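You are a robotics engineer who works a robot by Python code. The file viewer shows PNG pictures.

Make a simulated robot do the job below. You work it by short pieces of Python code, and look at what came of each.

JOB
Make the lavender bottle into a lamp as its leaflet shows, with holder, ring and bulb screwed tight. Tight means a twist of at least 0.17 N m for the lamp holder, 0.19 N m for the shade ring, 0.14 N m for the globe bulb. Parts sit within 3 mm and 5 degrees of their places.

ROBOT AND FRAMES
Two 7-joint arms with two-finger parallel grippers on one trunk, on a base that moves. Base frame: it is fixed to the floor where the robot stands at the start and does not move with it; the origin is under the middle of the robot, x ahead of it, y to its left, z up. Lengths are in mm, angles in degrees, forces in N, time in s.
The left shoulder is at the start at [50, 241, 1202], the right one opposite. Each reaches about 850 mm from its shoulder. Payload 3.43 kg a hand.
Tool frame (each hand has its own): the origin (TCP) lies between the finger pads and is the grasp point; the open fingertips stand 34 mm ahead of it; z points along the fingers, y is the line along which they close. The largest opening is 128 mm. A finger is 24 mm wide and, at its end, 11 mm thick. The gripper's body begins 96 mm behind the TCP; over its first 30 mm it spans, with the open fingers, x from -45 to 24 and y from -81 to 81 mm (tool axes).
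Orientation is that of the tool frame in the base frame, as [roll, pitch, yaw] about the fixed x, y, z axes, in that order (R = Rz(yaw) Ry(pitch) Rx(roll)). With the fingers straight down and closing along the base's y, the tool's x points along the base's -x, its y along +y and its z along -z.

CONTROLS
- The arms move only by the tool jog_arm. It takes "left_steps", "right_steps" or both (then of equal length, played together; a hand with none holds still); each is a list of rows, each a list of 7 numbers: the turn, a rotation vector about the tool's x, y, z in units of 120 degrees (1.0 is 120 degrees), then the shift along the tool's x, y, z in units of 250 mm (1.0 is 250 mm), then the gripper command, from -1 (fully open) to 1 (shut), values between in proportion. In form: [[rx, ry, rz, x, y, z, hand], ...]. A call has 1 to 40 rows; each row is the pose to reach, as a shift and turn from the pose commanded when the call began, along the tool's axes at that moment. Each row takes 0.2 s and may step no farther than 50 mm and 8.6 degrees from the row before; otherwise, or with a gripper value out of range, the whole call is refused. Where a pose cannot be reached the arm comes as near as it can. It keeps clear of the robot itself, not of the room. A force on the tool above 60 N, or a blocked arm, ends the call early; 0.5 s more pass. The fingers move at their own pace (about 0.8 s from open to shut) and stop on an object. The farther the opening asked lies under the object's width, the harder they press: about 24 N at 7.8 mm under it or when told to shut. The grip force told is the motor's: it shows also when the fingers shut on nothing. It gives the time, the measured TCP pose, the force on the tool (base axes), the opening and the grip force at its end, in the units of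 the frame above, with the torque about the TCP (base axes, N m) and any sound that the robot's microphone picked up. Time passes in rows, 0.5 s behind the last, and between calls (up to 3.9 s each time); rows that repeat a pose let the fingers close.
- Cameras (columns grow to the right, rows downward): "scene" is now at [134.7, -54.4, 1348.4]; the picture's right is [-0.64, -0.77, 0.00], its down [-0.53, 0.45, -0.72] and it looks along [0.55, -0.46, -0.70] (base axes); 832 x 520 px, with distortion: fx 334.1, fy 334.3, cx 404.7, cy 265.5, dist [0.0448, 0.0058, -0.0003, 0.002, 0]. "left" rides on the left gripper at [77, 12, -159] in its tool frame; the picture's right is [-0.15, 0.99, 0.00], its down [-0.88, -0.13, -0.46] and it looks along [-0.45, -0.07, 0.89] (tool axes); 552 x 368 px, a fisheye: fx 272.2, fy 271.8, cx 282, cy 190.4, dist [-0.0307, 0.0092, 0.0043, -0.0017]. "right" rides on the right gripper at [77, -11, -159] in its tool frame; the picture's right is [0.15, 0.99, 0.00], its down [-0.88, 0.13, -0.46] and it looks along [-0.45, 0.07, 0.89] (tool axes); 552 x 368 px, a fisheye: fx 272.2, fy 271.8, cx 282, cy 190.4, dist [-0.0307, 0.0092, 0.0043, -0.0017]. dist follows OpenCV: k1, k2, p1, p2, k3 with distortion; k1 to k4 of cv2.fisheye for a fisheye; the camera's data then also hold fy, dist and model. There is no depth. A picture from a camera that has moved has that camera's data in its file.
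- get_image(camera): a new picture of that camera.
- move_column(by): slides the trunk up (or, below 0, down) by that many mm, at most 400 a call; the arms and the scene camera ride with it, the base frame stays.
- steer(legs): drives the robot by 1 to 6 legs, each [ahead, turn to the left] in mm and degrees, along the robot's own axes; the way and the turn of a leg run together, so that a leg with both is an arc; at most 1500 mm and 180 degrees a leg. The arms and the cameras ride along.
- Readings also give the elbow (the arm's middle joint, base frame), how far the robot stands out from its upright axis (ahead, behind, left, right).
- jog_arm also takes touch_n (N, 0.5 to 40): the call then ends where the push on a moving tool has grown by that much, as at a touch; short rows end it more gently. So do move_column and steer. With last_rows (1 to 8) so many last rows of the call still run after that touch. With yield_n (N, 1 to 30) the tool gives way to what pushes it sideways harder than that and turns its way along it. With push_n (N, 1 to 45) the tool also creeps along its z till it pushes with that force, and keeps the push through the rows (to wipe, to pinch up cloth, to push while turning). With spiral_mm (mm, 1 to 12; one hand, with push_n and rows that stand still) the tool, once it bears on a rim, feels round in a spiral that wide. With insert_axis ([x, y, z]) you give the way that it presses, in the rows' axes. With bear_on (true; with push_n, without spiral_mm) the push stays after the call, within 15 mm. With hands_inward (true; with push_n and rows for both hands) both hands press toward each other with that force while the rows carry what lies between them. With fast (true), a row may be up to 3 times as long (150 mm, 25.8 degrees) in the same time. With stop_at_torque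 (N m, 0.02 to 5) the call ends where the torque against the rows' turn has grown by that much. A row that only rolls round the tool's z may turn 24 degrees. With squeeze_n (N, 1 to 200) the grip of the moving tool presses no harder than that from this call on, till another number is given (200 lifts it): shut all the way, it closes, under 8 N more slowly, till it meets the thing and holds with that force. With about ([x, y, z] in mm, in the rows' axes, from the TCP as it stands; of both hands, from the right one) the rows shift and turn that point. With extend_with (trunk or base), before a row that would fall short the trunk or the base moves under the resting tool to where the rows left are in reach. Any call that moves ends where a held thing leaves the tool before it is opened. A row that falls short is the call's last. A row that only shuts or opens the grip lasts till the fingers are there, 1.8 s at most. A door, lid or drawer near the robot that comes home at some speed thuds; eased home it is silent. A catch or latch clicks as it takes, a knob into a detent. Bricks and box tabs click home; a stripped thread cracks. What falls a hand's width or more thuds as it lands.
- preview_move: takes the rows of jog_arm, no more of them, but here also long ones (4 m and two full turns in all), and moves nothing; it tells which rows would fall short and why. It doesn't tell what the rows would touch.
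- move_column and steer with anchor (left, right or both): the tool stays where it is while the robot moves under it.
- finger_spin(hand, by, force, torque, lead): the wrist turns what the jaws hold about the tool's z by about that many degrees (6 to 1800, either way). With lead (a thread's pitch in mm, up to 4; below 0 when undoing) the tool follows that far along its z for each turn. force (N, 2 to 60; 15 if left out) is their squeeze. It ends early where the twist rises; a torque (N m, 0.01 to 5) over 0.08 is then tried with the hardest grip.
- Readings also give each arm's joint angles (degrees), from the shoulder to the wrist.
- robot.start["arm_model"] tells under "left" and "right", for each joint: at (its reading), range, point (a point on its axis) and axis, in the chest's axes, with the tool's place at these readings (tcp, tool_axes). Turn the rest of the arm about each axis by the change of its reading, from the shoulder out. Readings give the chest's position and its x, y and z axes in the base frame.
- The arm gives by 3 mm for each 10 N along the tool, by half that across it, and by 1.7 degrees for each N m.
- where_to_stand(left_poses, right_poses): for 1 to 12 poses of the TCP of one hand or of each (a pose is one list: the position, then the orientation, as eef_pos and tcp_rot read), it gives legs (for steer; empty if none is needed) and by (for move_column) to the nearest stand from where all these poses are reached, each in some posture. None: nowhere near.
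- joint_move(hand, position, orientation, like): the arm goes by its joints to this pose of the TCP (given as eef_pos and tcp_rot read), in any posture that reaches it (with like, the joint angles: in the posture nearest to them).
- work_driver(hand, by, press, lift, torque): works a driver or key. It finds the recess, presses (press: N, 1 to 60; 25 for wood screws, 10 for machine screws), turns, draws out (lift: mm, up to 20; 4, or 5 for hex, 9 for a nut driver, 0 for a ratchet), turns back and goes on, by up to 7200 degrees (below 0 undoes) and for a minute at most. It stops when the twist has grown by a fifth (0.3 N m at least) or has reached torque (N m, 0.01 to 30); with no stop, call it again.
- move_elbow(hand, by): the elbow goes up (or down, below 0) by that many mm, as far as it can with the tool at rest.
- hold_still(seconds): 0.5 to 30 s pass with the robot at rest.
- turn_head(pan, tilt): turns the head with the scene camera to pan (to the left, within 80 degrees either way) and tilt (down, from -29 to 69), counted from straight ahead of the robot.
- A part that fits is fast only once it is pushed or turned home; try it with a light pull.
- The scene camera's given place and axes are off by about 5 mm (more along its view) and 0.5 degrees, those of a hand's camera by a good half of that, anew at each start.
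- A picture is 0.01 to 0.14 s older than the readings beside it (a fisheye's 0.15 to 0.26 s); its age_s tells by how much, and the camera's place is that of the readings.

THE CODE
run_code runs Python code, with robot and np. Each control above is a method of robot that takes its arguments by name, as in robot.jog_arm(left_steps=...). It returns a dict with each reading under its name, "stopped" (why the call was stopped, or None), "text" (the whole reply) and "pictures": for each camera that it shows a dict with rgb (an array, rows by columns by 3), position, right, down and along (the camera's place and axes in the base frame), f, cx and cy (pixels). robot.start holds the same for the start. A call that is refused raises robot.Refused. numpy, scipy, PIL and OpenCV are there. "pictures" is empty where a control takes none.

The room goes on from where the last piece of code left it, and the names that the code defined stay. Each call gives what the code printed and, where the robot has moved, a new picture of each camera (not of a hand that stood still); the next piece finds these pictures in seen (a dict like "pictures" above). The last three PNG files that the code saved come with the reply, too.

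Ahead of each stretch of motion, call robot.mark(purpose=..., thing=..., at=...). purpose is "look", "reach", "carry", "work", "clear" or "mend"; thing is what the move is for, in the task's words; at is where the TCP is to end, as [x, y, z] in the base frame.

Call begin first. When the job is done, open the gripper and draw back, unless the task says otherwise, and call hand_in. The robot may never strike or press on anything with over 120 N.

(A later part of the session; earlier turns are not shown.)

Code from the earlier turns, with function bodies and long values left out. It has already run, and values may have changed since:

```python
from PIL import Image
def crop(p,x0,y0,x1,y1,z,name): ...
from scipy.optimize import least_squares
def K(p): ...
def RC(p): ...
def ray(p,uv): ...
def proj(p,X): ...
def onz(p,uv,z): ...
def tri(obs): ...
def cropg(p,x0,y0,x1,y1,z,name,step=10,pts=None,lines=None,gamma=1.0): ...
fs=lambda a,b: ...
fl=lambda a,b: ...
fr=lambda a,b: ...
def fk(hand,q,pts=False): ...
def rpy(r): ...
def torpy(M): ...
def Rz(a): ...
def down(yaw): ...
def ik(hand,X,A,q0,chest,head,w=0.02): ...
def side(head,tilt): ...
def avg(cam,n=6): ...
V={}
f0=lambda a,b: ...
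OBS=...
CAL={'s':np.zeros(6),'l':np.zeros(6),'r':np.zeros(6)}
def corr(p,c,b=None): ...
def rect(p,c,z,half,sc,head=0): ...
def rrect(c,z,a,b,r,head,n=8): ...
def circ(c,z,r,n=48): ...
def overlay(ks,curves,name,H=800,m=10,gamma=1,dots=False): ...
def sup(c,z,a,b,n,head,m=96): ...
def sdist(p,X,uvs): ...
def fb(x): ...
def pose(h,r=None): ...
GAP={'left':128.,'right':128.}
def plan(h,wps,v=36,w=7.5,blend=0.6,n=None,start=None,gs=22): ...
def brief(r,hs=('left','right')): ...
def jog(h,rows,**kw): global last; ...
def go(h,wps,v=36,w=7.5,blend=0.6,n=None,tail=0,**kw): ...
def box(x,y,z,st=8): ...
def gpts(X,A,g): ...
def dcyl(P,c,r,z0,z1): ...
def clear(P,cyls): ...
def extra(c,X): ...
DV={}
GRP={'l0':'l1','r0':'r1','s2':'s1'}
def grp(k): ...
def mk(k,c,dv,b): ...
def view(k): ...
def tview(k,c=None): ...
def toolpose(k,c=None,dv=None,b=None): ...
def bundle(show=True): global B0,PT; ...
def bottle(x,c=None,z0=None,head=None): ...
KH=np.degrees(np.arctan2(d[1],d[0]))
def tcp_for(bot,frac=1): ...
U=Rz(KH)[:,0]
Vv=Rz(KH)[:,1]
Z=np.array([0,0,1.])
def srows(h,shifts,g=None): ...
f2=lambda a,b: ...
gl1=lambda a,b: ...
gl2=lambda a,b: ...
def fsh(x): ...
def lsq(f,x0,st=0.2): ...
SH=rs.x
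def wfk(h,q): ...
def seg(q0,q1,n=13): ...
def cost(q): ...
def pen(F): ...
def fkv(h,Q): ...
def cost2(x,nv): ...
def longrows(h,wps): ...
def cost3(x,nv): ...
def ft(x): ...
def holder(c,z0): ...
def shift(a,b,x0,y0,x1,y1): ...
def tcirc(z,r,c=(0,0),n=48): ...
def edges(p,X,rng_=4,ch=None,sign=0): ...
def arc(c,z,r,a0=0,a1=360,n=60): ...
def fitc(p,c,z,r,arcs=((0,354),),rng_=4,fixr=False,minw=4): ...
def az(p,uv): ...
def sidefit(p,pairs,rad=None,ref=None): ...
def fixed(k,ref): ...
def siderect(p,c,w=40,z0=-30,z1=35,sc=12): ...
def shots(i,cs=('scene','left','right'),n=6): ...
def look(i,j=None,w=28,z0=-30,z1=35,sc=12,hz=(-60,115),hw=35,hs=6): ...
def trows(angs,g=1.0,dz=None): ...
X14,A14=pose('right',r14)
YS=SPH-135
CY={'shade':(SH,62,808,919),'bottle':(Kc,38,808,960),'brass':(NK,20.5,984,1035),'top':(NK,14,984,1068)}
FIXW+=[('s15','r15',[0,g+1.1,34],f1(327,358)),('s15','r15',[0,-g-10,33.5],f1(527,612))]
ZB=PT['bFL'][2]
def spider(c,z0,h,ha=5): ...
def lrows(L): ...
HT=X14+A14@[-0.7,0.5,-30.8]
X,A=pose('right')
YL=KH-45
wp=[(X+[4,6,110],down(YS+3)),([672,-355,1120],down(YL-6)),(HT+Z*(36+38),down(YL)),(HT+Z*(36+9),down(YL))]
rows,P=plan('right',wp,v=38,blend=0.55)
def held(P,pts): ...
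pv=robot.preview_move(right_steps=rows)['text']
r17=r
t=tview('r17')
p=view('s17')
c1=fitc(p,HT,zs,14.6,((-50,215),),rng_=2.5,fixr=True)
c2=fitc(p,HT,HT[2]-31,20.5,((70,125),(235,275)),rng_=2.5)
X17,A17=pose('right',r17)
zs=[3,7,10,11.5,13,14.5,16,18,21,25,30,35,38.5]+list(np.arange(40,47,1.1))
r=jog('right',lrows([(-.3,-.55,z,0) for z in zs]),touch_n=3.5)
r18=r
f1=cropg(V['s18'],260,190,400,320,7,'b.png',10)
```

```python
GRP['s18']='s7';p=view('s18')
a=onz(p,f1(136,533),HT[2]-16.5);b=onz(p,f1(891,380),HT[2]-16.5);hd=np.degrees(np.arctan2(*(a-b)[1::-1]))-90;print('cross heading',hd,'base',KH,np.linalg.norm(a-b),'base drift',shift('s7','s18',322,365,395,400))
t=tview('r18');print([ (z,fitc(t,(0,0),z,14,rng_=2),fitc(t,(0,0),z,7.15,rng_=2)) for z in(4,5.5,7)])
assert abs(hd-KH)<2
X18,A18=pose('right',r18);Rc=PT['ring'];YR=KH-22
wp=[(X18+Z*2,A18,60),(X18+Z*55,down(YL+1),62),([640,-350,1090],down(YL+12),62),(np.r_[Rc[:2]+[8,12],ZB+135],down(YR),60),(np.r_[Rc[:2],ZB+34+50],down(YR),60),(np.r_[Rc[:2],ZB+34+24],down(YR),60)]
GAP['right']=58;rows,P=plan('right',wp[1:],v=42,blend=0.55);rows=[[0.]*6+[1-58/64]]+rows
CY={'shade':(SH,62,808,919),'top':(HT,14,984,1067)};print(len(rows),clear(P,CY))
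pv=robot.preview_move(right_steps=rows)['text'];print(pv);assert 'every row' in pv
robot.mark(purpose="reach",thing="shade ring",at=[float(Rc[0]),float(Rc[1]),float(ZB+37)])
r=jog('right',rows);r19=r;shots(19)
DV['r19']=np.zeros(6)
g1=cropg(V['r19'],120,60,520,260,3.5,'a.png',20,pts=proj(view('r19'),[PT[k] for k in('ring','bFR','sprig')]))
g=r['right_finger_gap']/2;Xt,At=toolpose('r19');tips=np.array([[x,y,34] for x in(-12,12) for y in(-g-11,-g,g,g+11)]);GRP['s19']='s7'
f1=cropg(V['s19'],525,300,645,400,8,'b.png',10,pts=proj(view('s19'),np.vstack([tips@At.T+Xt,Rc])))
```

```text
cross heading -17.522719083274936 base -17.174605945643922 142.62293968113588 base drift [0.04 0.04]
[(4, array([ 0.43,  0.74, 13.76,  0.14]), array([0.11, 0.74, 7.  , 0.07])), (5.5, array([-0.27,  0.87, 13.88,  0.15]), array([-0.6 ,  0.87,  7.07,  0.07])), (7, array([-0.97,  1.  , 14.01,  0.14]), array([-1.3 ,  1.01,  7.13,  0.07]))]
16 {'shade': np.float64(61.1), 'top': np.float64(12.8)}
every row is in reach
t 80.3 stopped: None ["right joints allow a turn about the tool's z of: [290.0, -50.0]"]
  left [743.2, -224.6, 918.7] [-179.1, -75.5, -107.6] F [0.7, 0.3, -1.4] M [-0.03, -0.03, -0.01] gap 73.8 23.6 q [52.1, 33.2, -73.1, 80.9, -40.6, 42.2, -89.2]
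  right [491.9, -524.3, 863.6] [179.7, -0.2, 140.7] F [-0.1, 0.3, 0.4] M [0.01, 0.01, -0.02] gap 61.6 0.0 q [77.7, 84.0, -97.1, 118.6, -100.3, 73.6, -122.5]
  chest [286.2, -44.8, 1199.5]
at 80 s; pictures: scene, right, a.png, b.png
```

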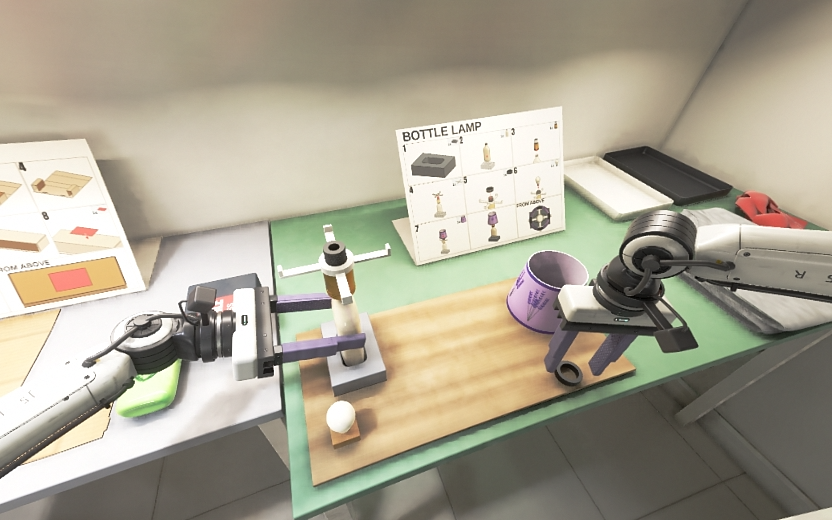

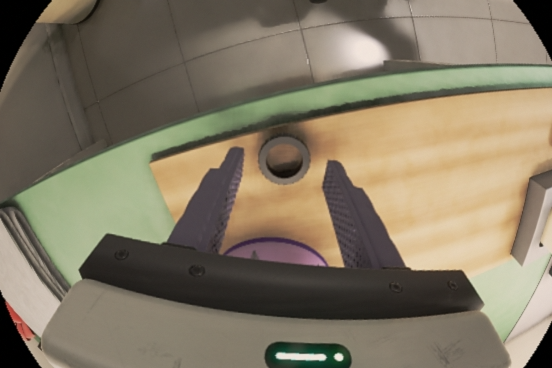

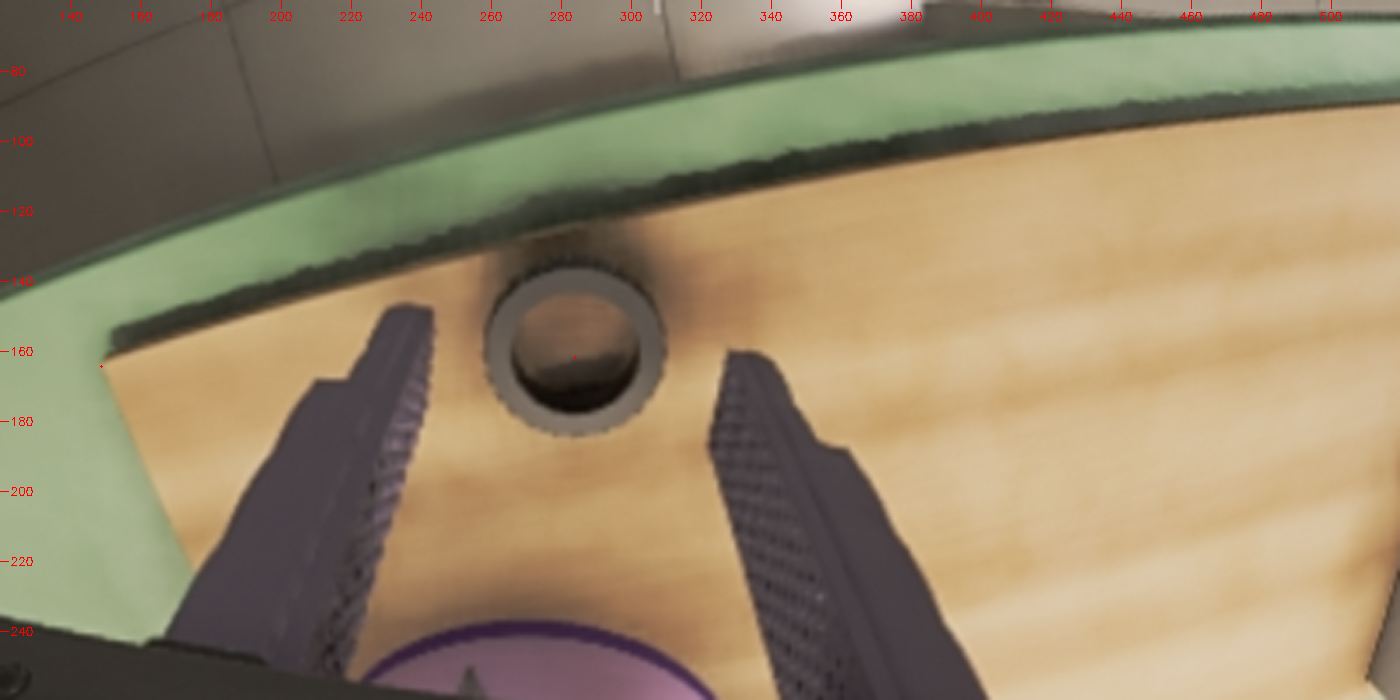

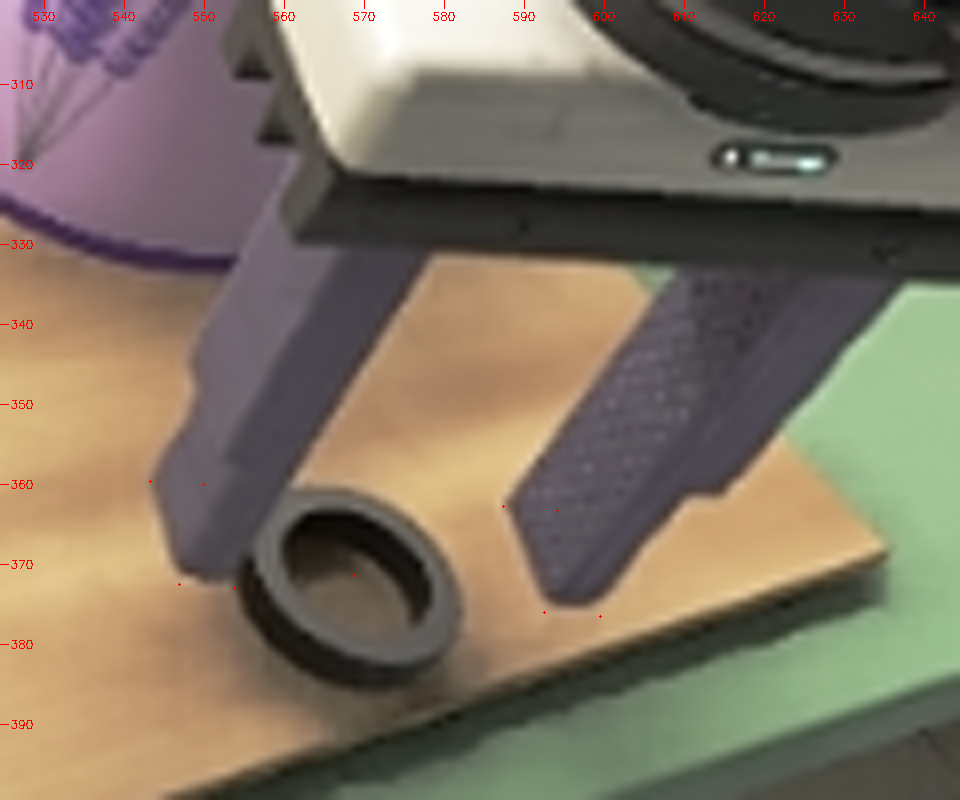

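```python
c2=fitc(view('r19'),Rc,Rc[2],20.7);print(c2)
OBS['ring']['r19']=proj(view('r19'),[c2[0],c2[1],Rc[2]]);OBS['bFR']['r19']=g1(103,362)
d=shift('s7','s19',615,355,650,390);print(d)
FIXW+=[('s7','r19',[0,-g-1.1,34],f1(522,550)-d),('s7','r19',[0,g+6,34],f1(192,532)-d)]
import io,contextlib
def qb():
    with contextlib.redirect_stdout(io.StringIO()): bundle(False)
qb();Xt,At=toolpose('r19');ZB=PT['bFL'][2];o=At.T@(PT['ring']-Xt);print(o,Xt,ZB,PT['ring'][2]-ZB,torpy(At),CAL['r'])
t=tview('r19');print(fitc(t,o,o[2],20.7),fitc(t,o,o[2],14.3),fitc(t,o,o[2]+12.5,14.3,((130,230),),rng_=2,fixr=True))
dz=Xt[2]-ZB-34-3.0;print(dz)
assert np.abs(o[:2]).max()<3 and 17<dz<24
r=jog('right',lrows([(o[0]/2,o[1]/2,5,60),(o[0],o[1],13,57),(o[0],o[1],dz-2,54),(o[0],o[1],dz,54),(o[0],o[1],dz,0)]),squeeze_n=14);r20=r;shots(20,('right',))
t=tview('r20');ZR=o[2]-dz;print(ZR,fitc(t,(0,0),ZR,14.3),fitc(t,(0,0),ZR,20.7,((-55,55),(125,235))))
overlay([t],[tcirc(ZR,14.3),tcirc(ZR,20.7),tcirc(37,14.3),tcirc(37,20.7)],'a.png',H=800,dots=True,m=16,gamma=.7)
```

```text
[ 491.58 -522.86   20.66    0.17]
[ 1.18 -0.35]
[ 1.46 -0.29 44.17] [ 492.98 -523.68  864.06] 807.4441384491703 12.443993491613924 [179.84   0.06 140.78] [-2.63 -0.29 -0.11  0.11  0.08  0.02]
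[ 1.32 -0.38 20.74  0.18] [ 1.54 -0.25 14.75  0.08] [ 1.97 -4.14 14.3   0.45]
19.620244830866454
t 82.3 stopped: None ["right joints allow a turn about the tool's z of: [290.0, -50.0]"]
  left [743.2, -224.6, 918.7] [-179.1, -75.5, -107.6] F [0.2, 1.0, -0.9] M [0.01, -0.08, 0.01] gap 73.8 24.4 q [52.1, 33.2, -73.1, 80.8, -40.6, 42.3, -89.3]
  right [490.6, -523.1, 843.5] [179.8, -0.1, 141.2] F [0.2, 0.2, 0.1] M [0.01, -0.01, 0.01] gap 41.4 14.2 q [75.3, 82.9, -98.3, 117.7, -102.5, 70.7, -122.0]
  chest [286.2, -44.8, 1199.5]
24.553893711708277 [-1.32  0.12 14.95  0.08] [-1.45  0.11 20.88  0.1 ]
at 82 s; pictures: scene, right, a.png
```

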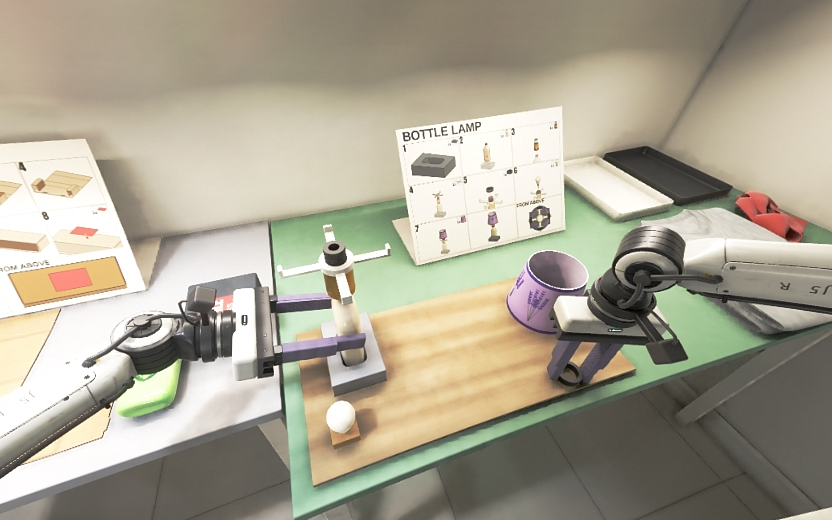

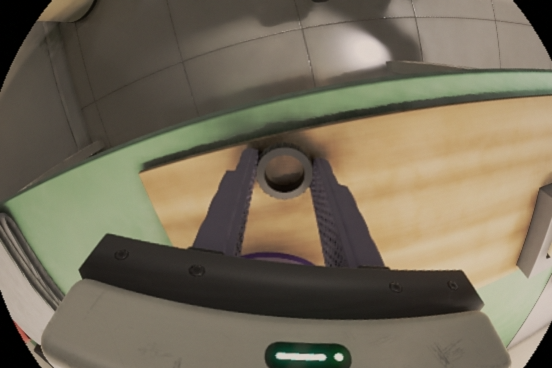

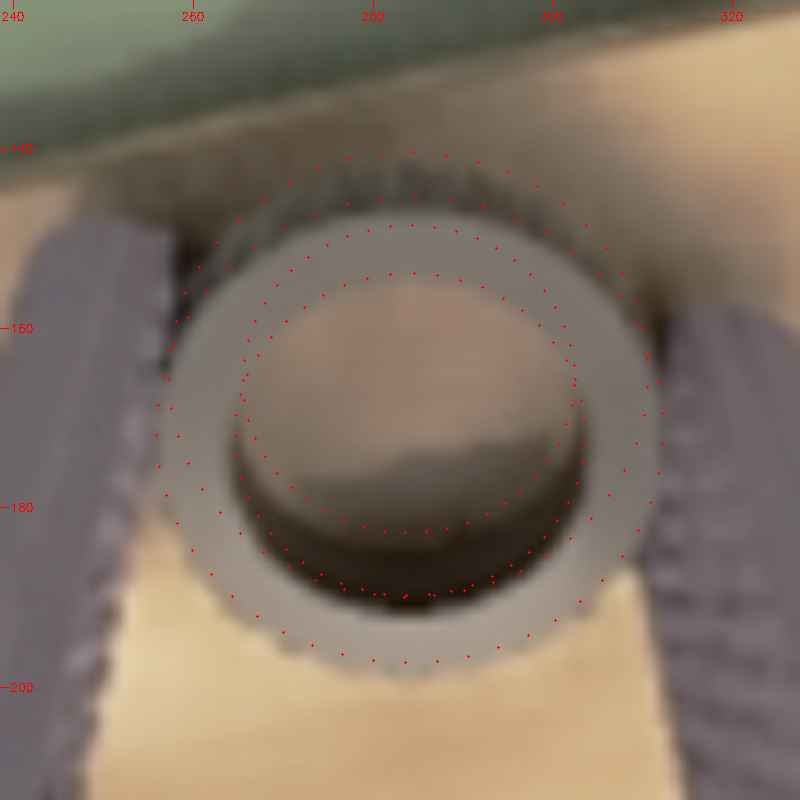

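```python
HT=np.array([739.2,-240.8,1066.6]);RO=np.array([-1.0,0.1,36.]);AL=down(KH+8)
X,A=pose('right');T0=HT-AL@RO
wp=[(X+[6,14,100],down(YR+3)),([650,-360,1125],down(KH+2)),(T0+Z*36,AL),(T0+Z*7,AL)]
rows,P=plan('right',wp,v=40,blend=0.55)
CY={'shade':(SH,62,808,919),'top':(HT,14,984,1067),'cross':(HT,75,1035,1051)};print(len(rows),clear(P,CY),held(P,circ((0,0),36,22)))
pv=robot.preview_move(right_steps=rows)['text'];print(pv);assert 'every row' in pv
robot.mark(purpose="carry",thing="shade ring",at=list(map(float,T0-Z*10)))
r=jog('right',rows);r21=r;shots(21)
t=tview('r21');print(fitc(t,(-1,0),23.7,14.85,((100,260),),rng_=2),fitc(t,(-1,0),23.7,20.8,((125,235),),rng_=2,fixr=True))
overlay([t],[tcirc(23.7,14.8,RO),tcirc(36,14.8,RO),tcirc(43,14,RO),tcirc(43,7.15,RO),tcirc(63.5,23.4,RO)],'a.png',H=900,dots=True,m=12,gamma=.6)
f1=cropg(V['s21'],285,190,380,290,9,'b.png',10,gamma=.7)
X21,A21=pose('right');print(A21.T@(HT-X21))
```

```text
16 {'shade': np.float64(56.7), 'top': np.float64(8.6), 'cross': np.float64(24.6)} {'shade': np.float64(69.0), 'top': np.float64(9.6), 'cross': np.float64(22.6)}
every row is in reach
t 85.9 stopped: None ["right joints allow a turn about the tool's z of: [320.0, -40.0]"]
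  left [743.2, -224.7, 918.6] [-179.0, -75.6, -107.7] F [0.1, -0.3, -0.4] M [-0.04, -0.05, 0.01] gap 73.8 23.8 q [52.1, 33.2, -73.1, 80.8, -40.6, 42.3, -89.3]
  right [741.2, -241.9, 1110.1] [-179.8, -0.2, 170.6] F [0.1, 0.0, 0.2] M [-0.02, -0.02, -0.01] gap 41.3 14.1 q [106.9, 14.3, -88.0, 75.8, -75.5, 100.1, -125.5]
  chest [286.3, -44.9, 1199.4]
[-1.18  0.   14.82  0.08] [-0.96 -0.1  20.8   0.17]
[ 2.    0.91 43.5 ]
at 86 s; pictures: scene, right, a.png, b.png
```

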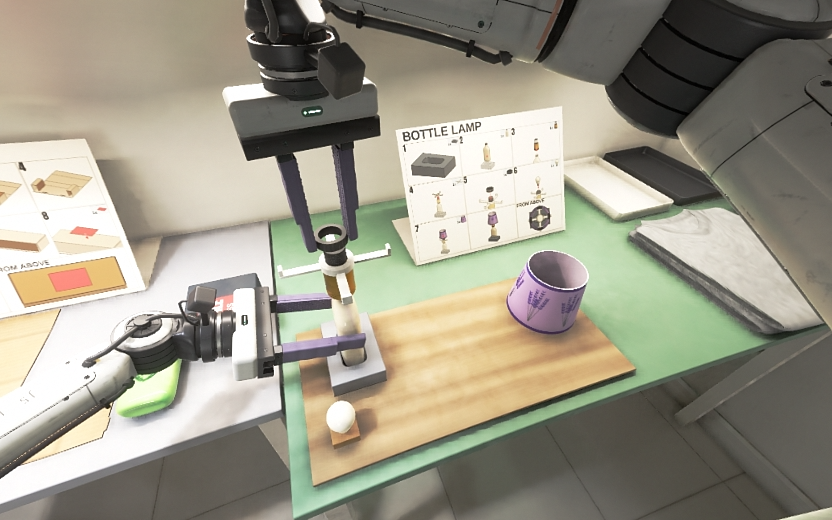

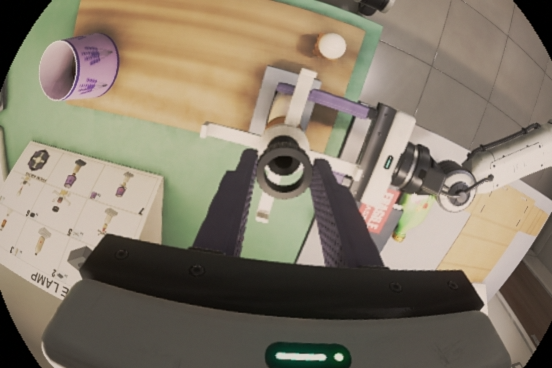

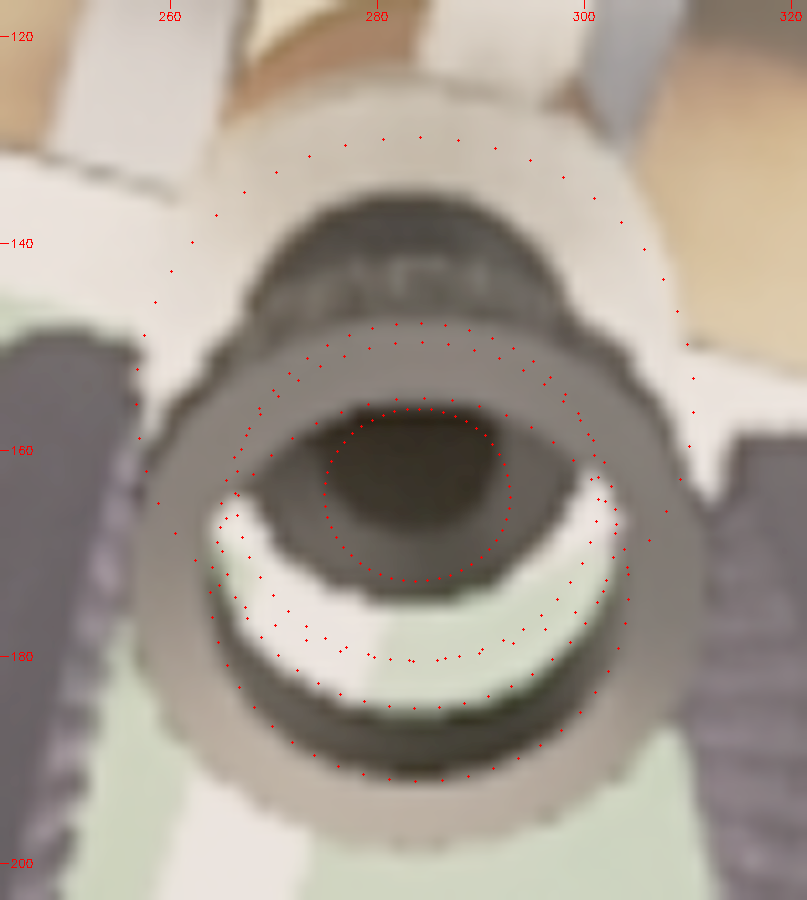

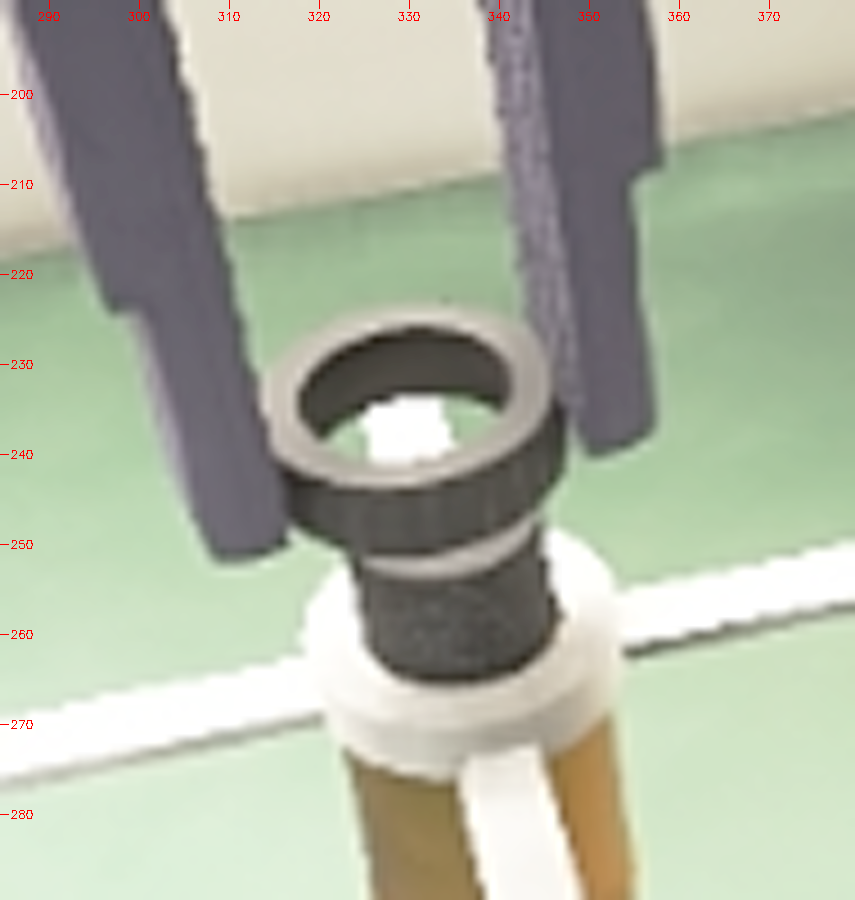

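```python
GRP['s21']='s7';print(shift('s19','s21',322,275,395,400))
p=view('s19');c_=fitc(p,HT,HT[2],7.15,rng_=2.5);uvHT=proj(p,np.r_[c_[:2],HT[2]])+shift('s19','s21',322,275,395,400);print(c_,uvHT)
p=view('s21');c_=fitc(p,onz(p,f1(405,395),1086),1086,14.8,((-110,110),),rng_=2);uvR=proj(p,np.r_[c_[:2],1086]);print(c_,uvR,f1(405,395))
c2=fitc(p,onz(p,f1(405,395),1086),1086,20.8,((100,260),),rng_=2,fixr=True);print(c2,proj(p,np.r_[c2[:2],1086]));uvR=(uvR+proj(p,np.r_[c2[:2],1086]))/2
c_=fitc(t,(3.3,-.3),43,14,((110,250),),rng_=2,fixr=True);uvT=proj(t,[c_[0],c_[1],43]);print(c_)
def solve_rel(p,uv_held,uv_tgt,t,uv_t,Pheld,A,W0):
    def f(x):
        Wh=x[:3];D=x[3:];return np.r_[proj(p,Wh)-uv_held,proj(p,Wh+A@D)-uv_tgt,proj(t,Pheld+D)-uv_t,(Wh+A@D-W0)/10]
    rr=least_squares(f,np.r_[W0+Z*20,0,0,20]);return rr.x[3:],rr.fun
D,res=solve_rel(p,uvR,uvHT,t,uvT,np.array([-1.1,0,23.7]),A21,HT);print(D,res)
```

```text
[0.02 0.  ]
[ 738.06 -240.37    7.02    0.14] [333.49 246.64]
[ 742.49 -240.29   14.71    0.15] [329.59 232.97] [329.56 233.44]
[ 742.77 -239.93   20.8     0.16] [329.23 232.95]
[ 3.62 -1.09 14.    0.19]
[ 4.73 -1.07 19.24] [-0.05 -0.    0.05 -0.01  0.03  0.01 -0.05  0.   -0.06]
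at 86 s; pictures: none, as the robot has not moved
```

```python
r=jog('right',lrows([(2,-.5,.5,0),(4.3,-1,1.5,0),(4.3,-1,3,0),(4.3,-1,4.3,0)]));r22=r;shots(22)
def ringrel(i,zr,zt,g0=(-1,0)):
    GRP['s%d'%i]='s7';p=view('s%d'%i);t=tview('r%d'%i);X,A=pose('right')
    uvH=uvHT+shift('s21','s%d'%i,322,280,395,400)
    c_=fitc(p,HT,zr,14.8,((-110,110),),rng_=3);c2=fitc(p,c_,zr,20.8,((100,260),),rng_=2,fixr=True);uvR=(proj(p,np.r_[c_[:2],zr])+proj(p,np.r_[c2[:2],zr]))/2
    c3=fitc(t,g0,zt,14,((110,250),),rng_=2.5,fixr=True);c4=fitc(t,c3,zt,7.15,((110,250),),rng_=2,fixr=True);print(c_,c2,c3,c4)
    overlay([t,p],[tcirc(zt,14,c3),tcirc(zt,7.15,c4),tcirc(23.7,20.8,RO)],'a.png',H=700,dots=True,m=8,gamma=.6) if 0 else None
    overlay([t],[tcirc(zt,14,c3),tcirc(zt,7.15,c4),tcirc(23.7,20.8,RO)],'a.png',H=700,dots=True,m=8,gamma=.6)
    overlay([p],[circ(c_,zr,14.8),circ(c2,zr,20.8)],'b.png',H=600,dots=True,m=20,gamma=.7)
    return solve_rel(p,uvR,uvH,t,proj(t,[(c3[0]+c4[0])/2,(c3[1]+c4[1])/2,zt]),np.array([-1.1,0,23.7]),A,HT)
print(ringrel(22,1082,38.7))
```

```text
t 87.0 stopped: None ["right joints allow a turn about the tool's z of: [320.0, -50.0]"]
  left [743.2, -224.7, 918.7] [-179.1, -75.6, -107.6] F [0.0, 0.4, -0.9] M [0.02, -0.08, -0.03] gap 73.8 23.6 q [52.0, 33.2, -73.1, 80.8, -40.6, 42.3, -89.3]
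  right [735.0, -240.8, 1106.8] [-179.8, -0.2, 170.6] F [-0.4, 0.1, 0.2] M [-0.02, 0.02, 0.01] gap 41.3 14.1 q [106.5, 15.3, -88.0, 78.0, -75.6, 99.6, -124.4]
  chest [286.2, -44.8, 1199.4]
[ 735.93 -240.79   14.71    0.14] [ 736.4  -240.53   20.8     0.18] [-1.57  0.47 14.    0.16] [-3.87  0.64  7.15  0.05]
(array([-1.8 ,  0.61, 15.45]), array([-0.04, -0.  ,  0.04, -0.01,  0.02,  0.01, -0.05,  0.02, -0.06]))
at 87 s; pictures: scene, right, a.png, b.png
```

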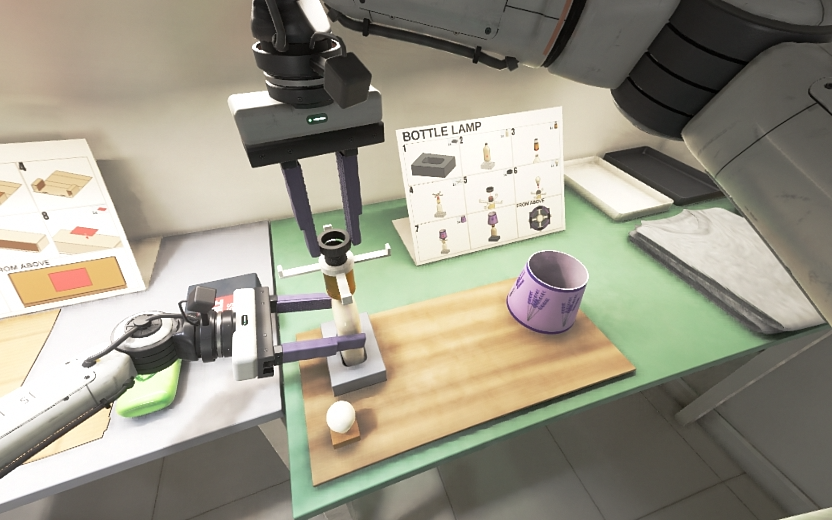

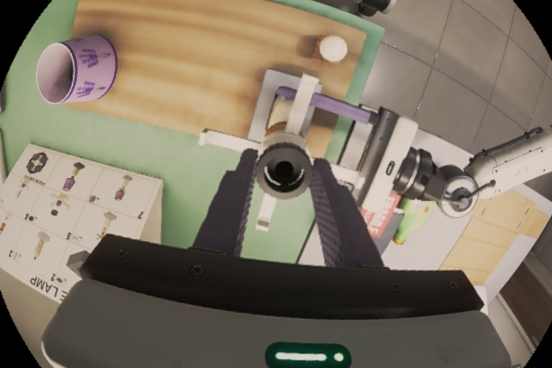

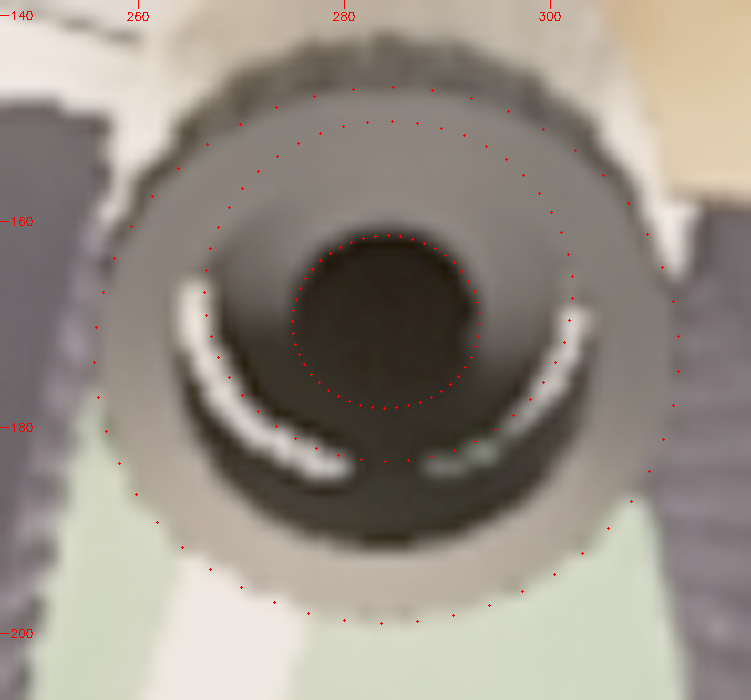

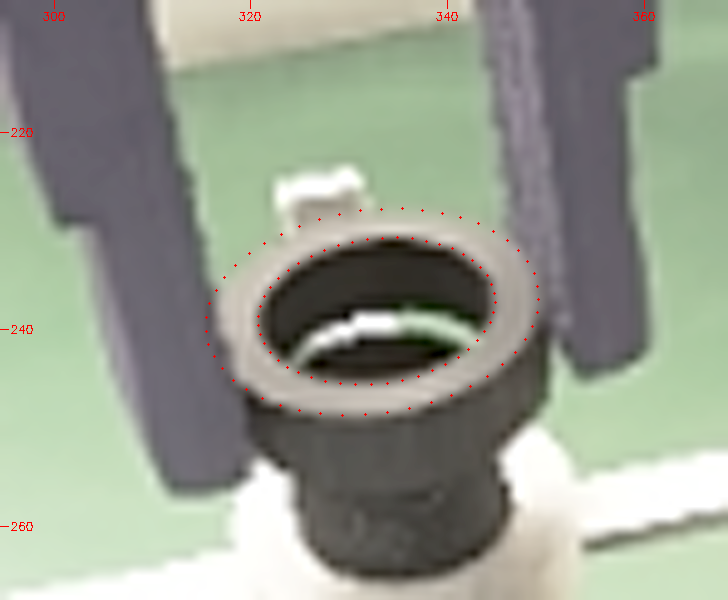

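```python
r=jog('right',lrows([(-.8,.3,.4,0),(-1.55,.55,1,0)]+[(-1.55,.55,z,0) for z in np.arange(2,24,1.2)]),touch_n=3.5);r23=r;shots(23)
dzz=r22['right_eef_pos'][2]-r['right_eef_pos'][2];print(dzz)
t=tview('r23');zt=39.1-dzz;print(zt,fitc(t,(-1,0),zt,7.15,rng_=3))
overlay([t],[tcirc(zt,14,RO),tcirc(zt,7.15,RO),tcirc(23.7,20.8,RO)],'a.png',H=700,dots=True,m=12,gamma=.6)
f1=cropg(V['s23'],290,205,380,295,9,'b.png',10,gamma=.7)
```

```text
t 91.3 stopped: stopped in row 19 (right hand): the force on the tool changed by as much as was asked; the commanded pose now lies on the row's line, as far along as the tool got ["right joints allow a turn about the tool's z of: [320.0, -50.0]", "stopped in row 19 (right hand): the force on the tool changed by as much as was asked; the commanded pose now lies on the row's line, as far along as the tool got"]
  left [742.9, -224.8, 918.6] [-178.8, -75.7, -107.9] F [-1.5, -0.5, -0.5] M [-0.06, -0.12, -0.03] gap 73.8 23.6 q [52.0, 33.2, -73.1, 80.8, -40.6, 42.3, -89.4]
  right [737.4, -240.7, 1089.2] [-179.9, -0.2, 170.6] F [0.5, -0.1, 0.4] M [0.03, -0.04, 0.0] gap 41.3 13.9 q [104.9, 15.6, -88.7, 78.9, -76.8, 98.0, -124.2]
  chest [286.2, -44.8, 1199.4]
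17.59999999999991
21.500000000000092 [-0.82 -0.13  7.07  0.07]
at 91 s; pictures: scene, right, a.png, b.png
```

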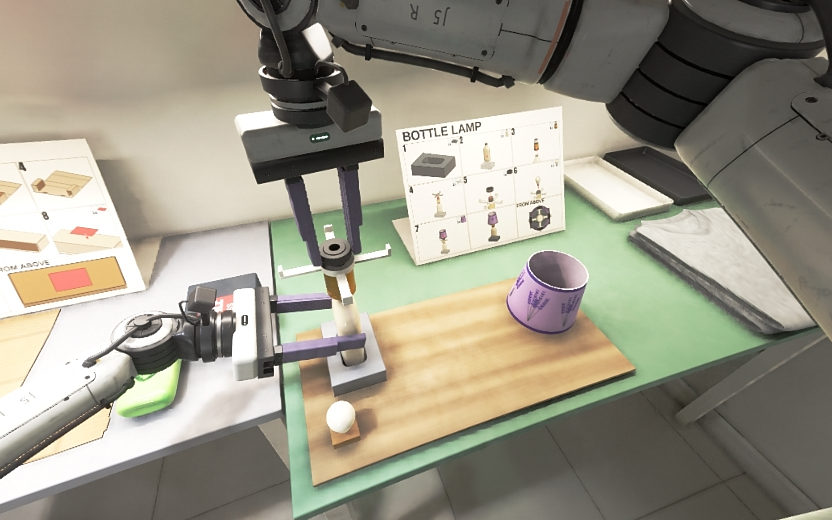

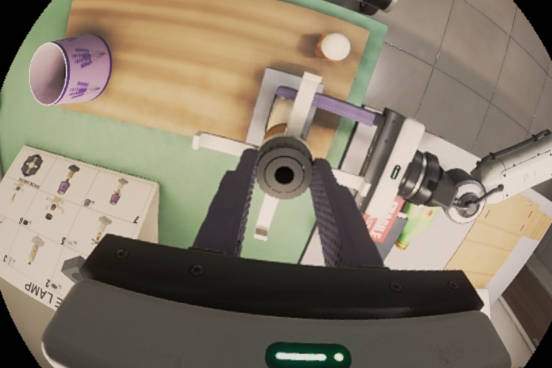

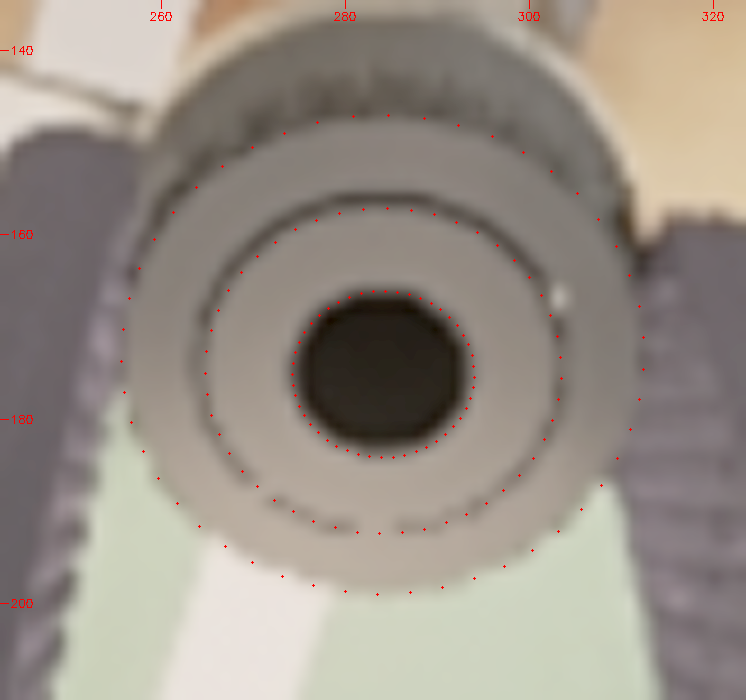

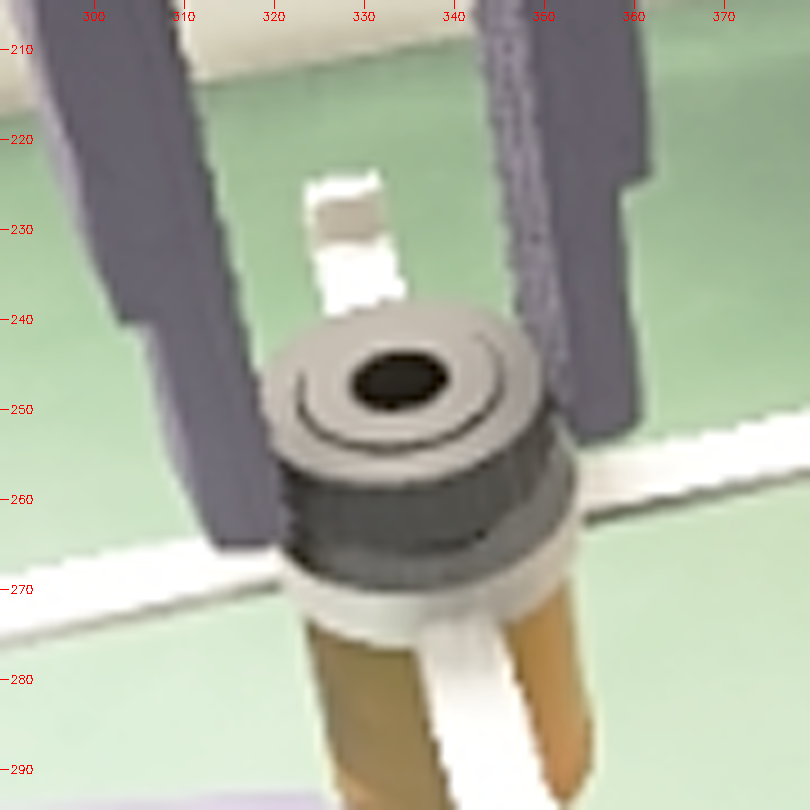

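```python
robot.mark(purpose="work",thing="shade ring",at=list(map(float,pose('right')[0]-Z*6)))
r=jog('right',trows([0,5]+list(range(15,301,15))),push_n=4,squeeze_n=12,stop_at_torque=0.15,about=[-0.9,0,30]);r24=r;shots(24)
def ringlook(i,j):
    t=tview('r%d'%i);print('socket at z20',fitc(t,(-1,0),20,7.15,rng_=4),'ring',fitc(t,(-1,0),23.7,20.8,((125,235),),rng_=2,fixr=True))
    Image.fromarray(np.hstack([siderect(fixed('s%d'%k,'s21'),HT,40,-60,25,9) for k in (j,i)])).save('b.png')
    cropg(V['r%d'%i],170,60,400,255,4,'a.png',20)
ringlook(24,23)
```

```text
t 96.1 stopped: None ["right joints allow a turn about the tool's z of: [20.0, -340.0]"]
  left [742.8, -224.9, 918.6] [-178.7, -75.5, -108.1] F [-1.5, -0.2, -3.1] M [0.03, -0.15, -0.03] gap 73.8 23.1 q [52.1, 33.1, -73.2, 80.8, -40.7, 42.3, -89.3]
  right [737.1, -242.3, 1087.6] [-180.0, 0.1, -129.2] F [0.4, -0.3, 2.3] M [0.05, -0.01, -0.01] gap 41.5 11.9 q [120.6, 13.2, -112.4, 79.3, -57.8, 82.7, 169.5]
  chest [286.0, -44.8, 1199.4]
socket at z20 [-0.91 -0.1   7.03  0.07] ring [-1.01 -0.26 20.8   0.17]
at 96 s; pictures: scene, right, b.png, a.png
```

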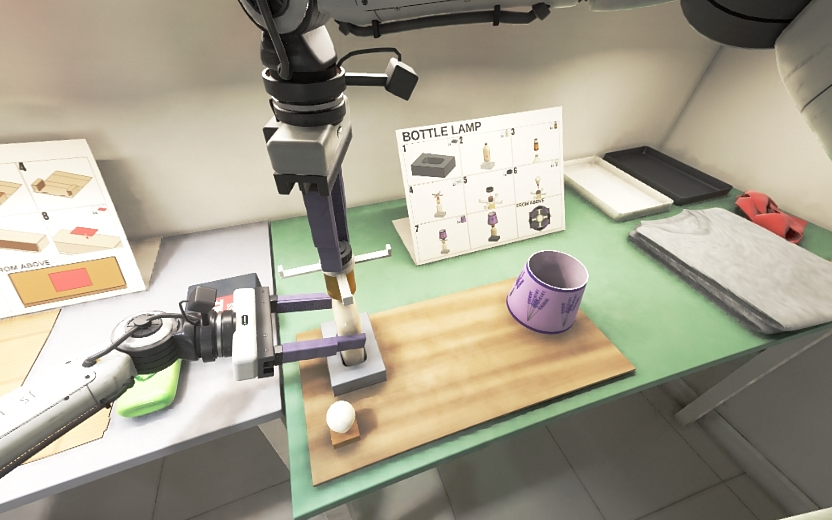

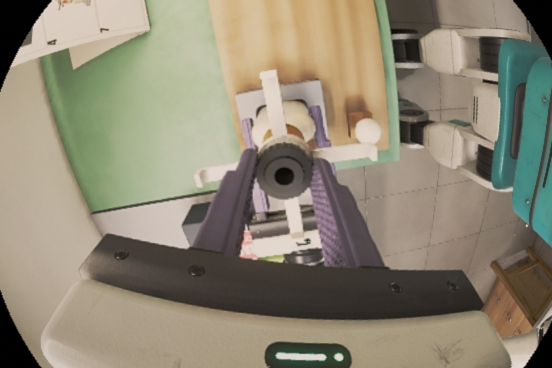

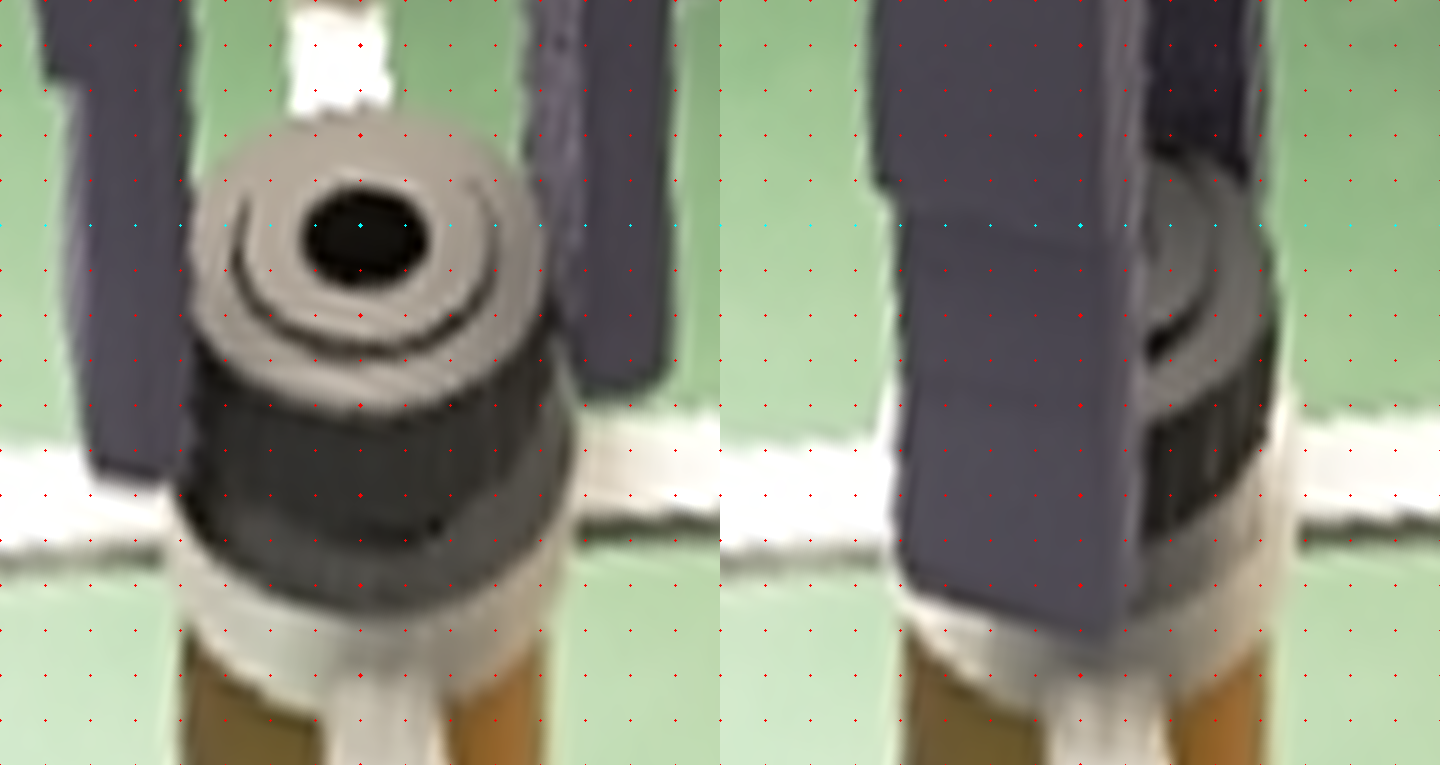

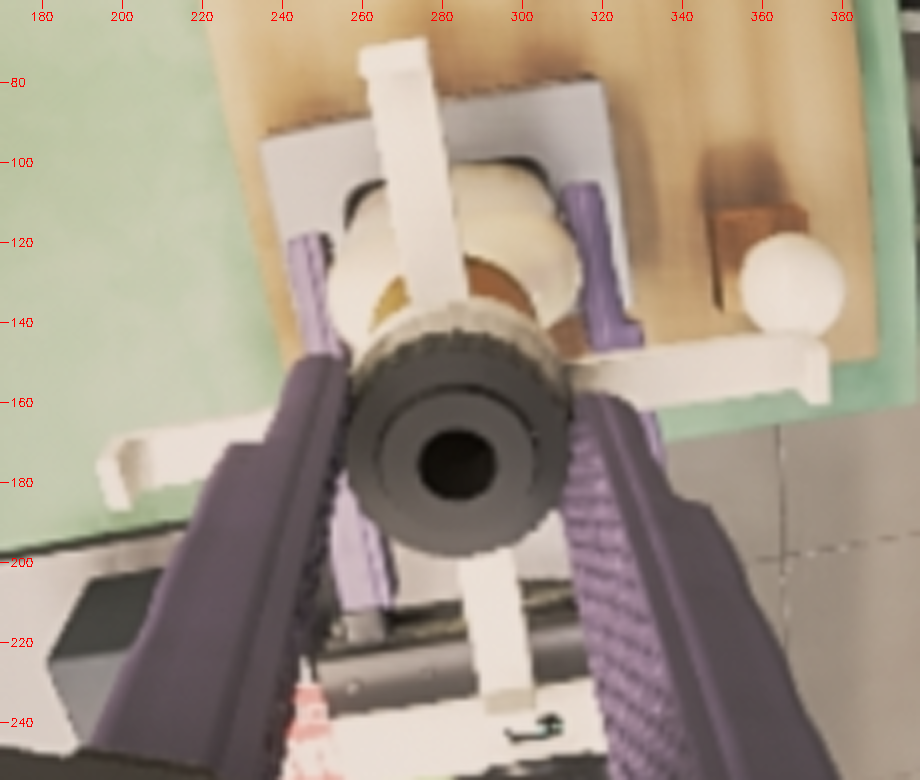

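```python
def regrip(back,gap,dx=0.,dy=0.,dz=0.):
    g=1-gap/64;n=int(np.ceil(back/23));sh=[float(dx/250),float(dy/250),float(dz/250)]
    rows=[[0.,0.,0.,0.,0.,sh[2],g]]+[[0.,0.,float(-a/120),*sh,g] for a in np.linspace(0,back,n+1)[1:]]
    return jog('right',rows+[rows[-1][:6]+[1.0]])
r=regrip(300,52,dx=-0.9,dz=-0.8)
r=jog('right',trows([0,6]+list(range(20,261,16))),push_n=4,stop_at_torque=0.15);r25=r;shots(25);ringlook(25,24)
```

```text
t 100.6 stopped: None ["right joints allow a turn about the tool's z of: [320.0, -40.0]"]
  left [743.1, -224.8, 918.6] [-179.2, -75.6, -107.4] F [-1.1, -0.8, -1.1] M [-0.03, -0.04, -0.02] gap 73.8 23.5 q [52.1, 33.2, -73.1, 80.8, -40.6, 42.3, -89.2]
  right [738.6, -241.0, 1088.0] [179.8, -0.1, 170.8] F [0.7, 0.2, -0.2] M [0.02, 0.0, -0.03] gap 41.2 9.3 q [102.1, 15.7, -85.0, 79.0, -79.7, 100.0, -124.0]
  chest [286.2, -44.9, 1199.2]
t 104.7 stopped: None ["right joints allow a turn about the tool's z of: [40.0, -300.0]"]
  left [743.0, -224.7, 918.5] [-178.8, -75.6, -107.9] F [0.0, 0.2, -1.8] M [-0.07, -0.07, -0.04] gap 73.8 24.1 q [52.0, 33.1, -73.1, 80.8, -40.6, 42.3, -89.4]
  right [738.8, -241.7, 1085.5] [179.9, 0.2, -89.1] F [-0.6, 0.8, 4.4] M [0.02, 0.08, 0.01] gap 40.9 11.7 q [112.1, 15.2, -100.1, 78.9, -68.2, 90.3, 133.0]
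  chest [286.0, -44.7, 1199.2]
socket at z20 [-1.45  0.14  7.2   0.07] ring [-1.    0.13 20.8   0.09]
at 105 s; pictures: scene, right, b.png, a.png
```

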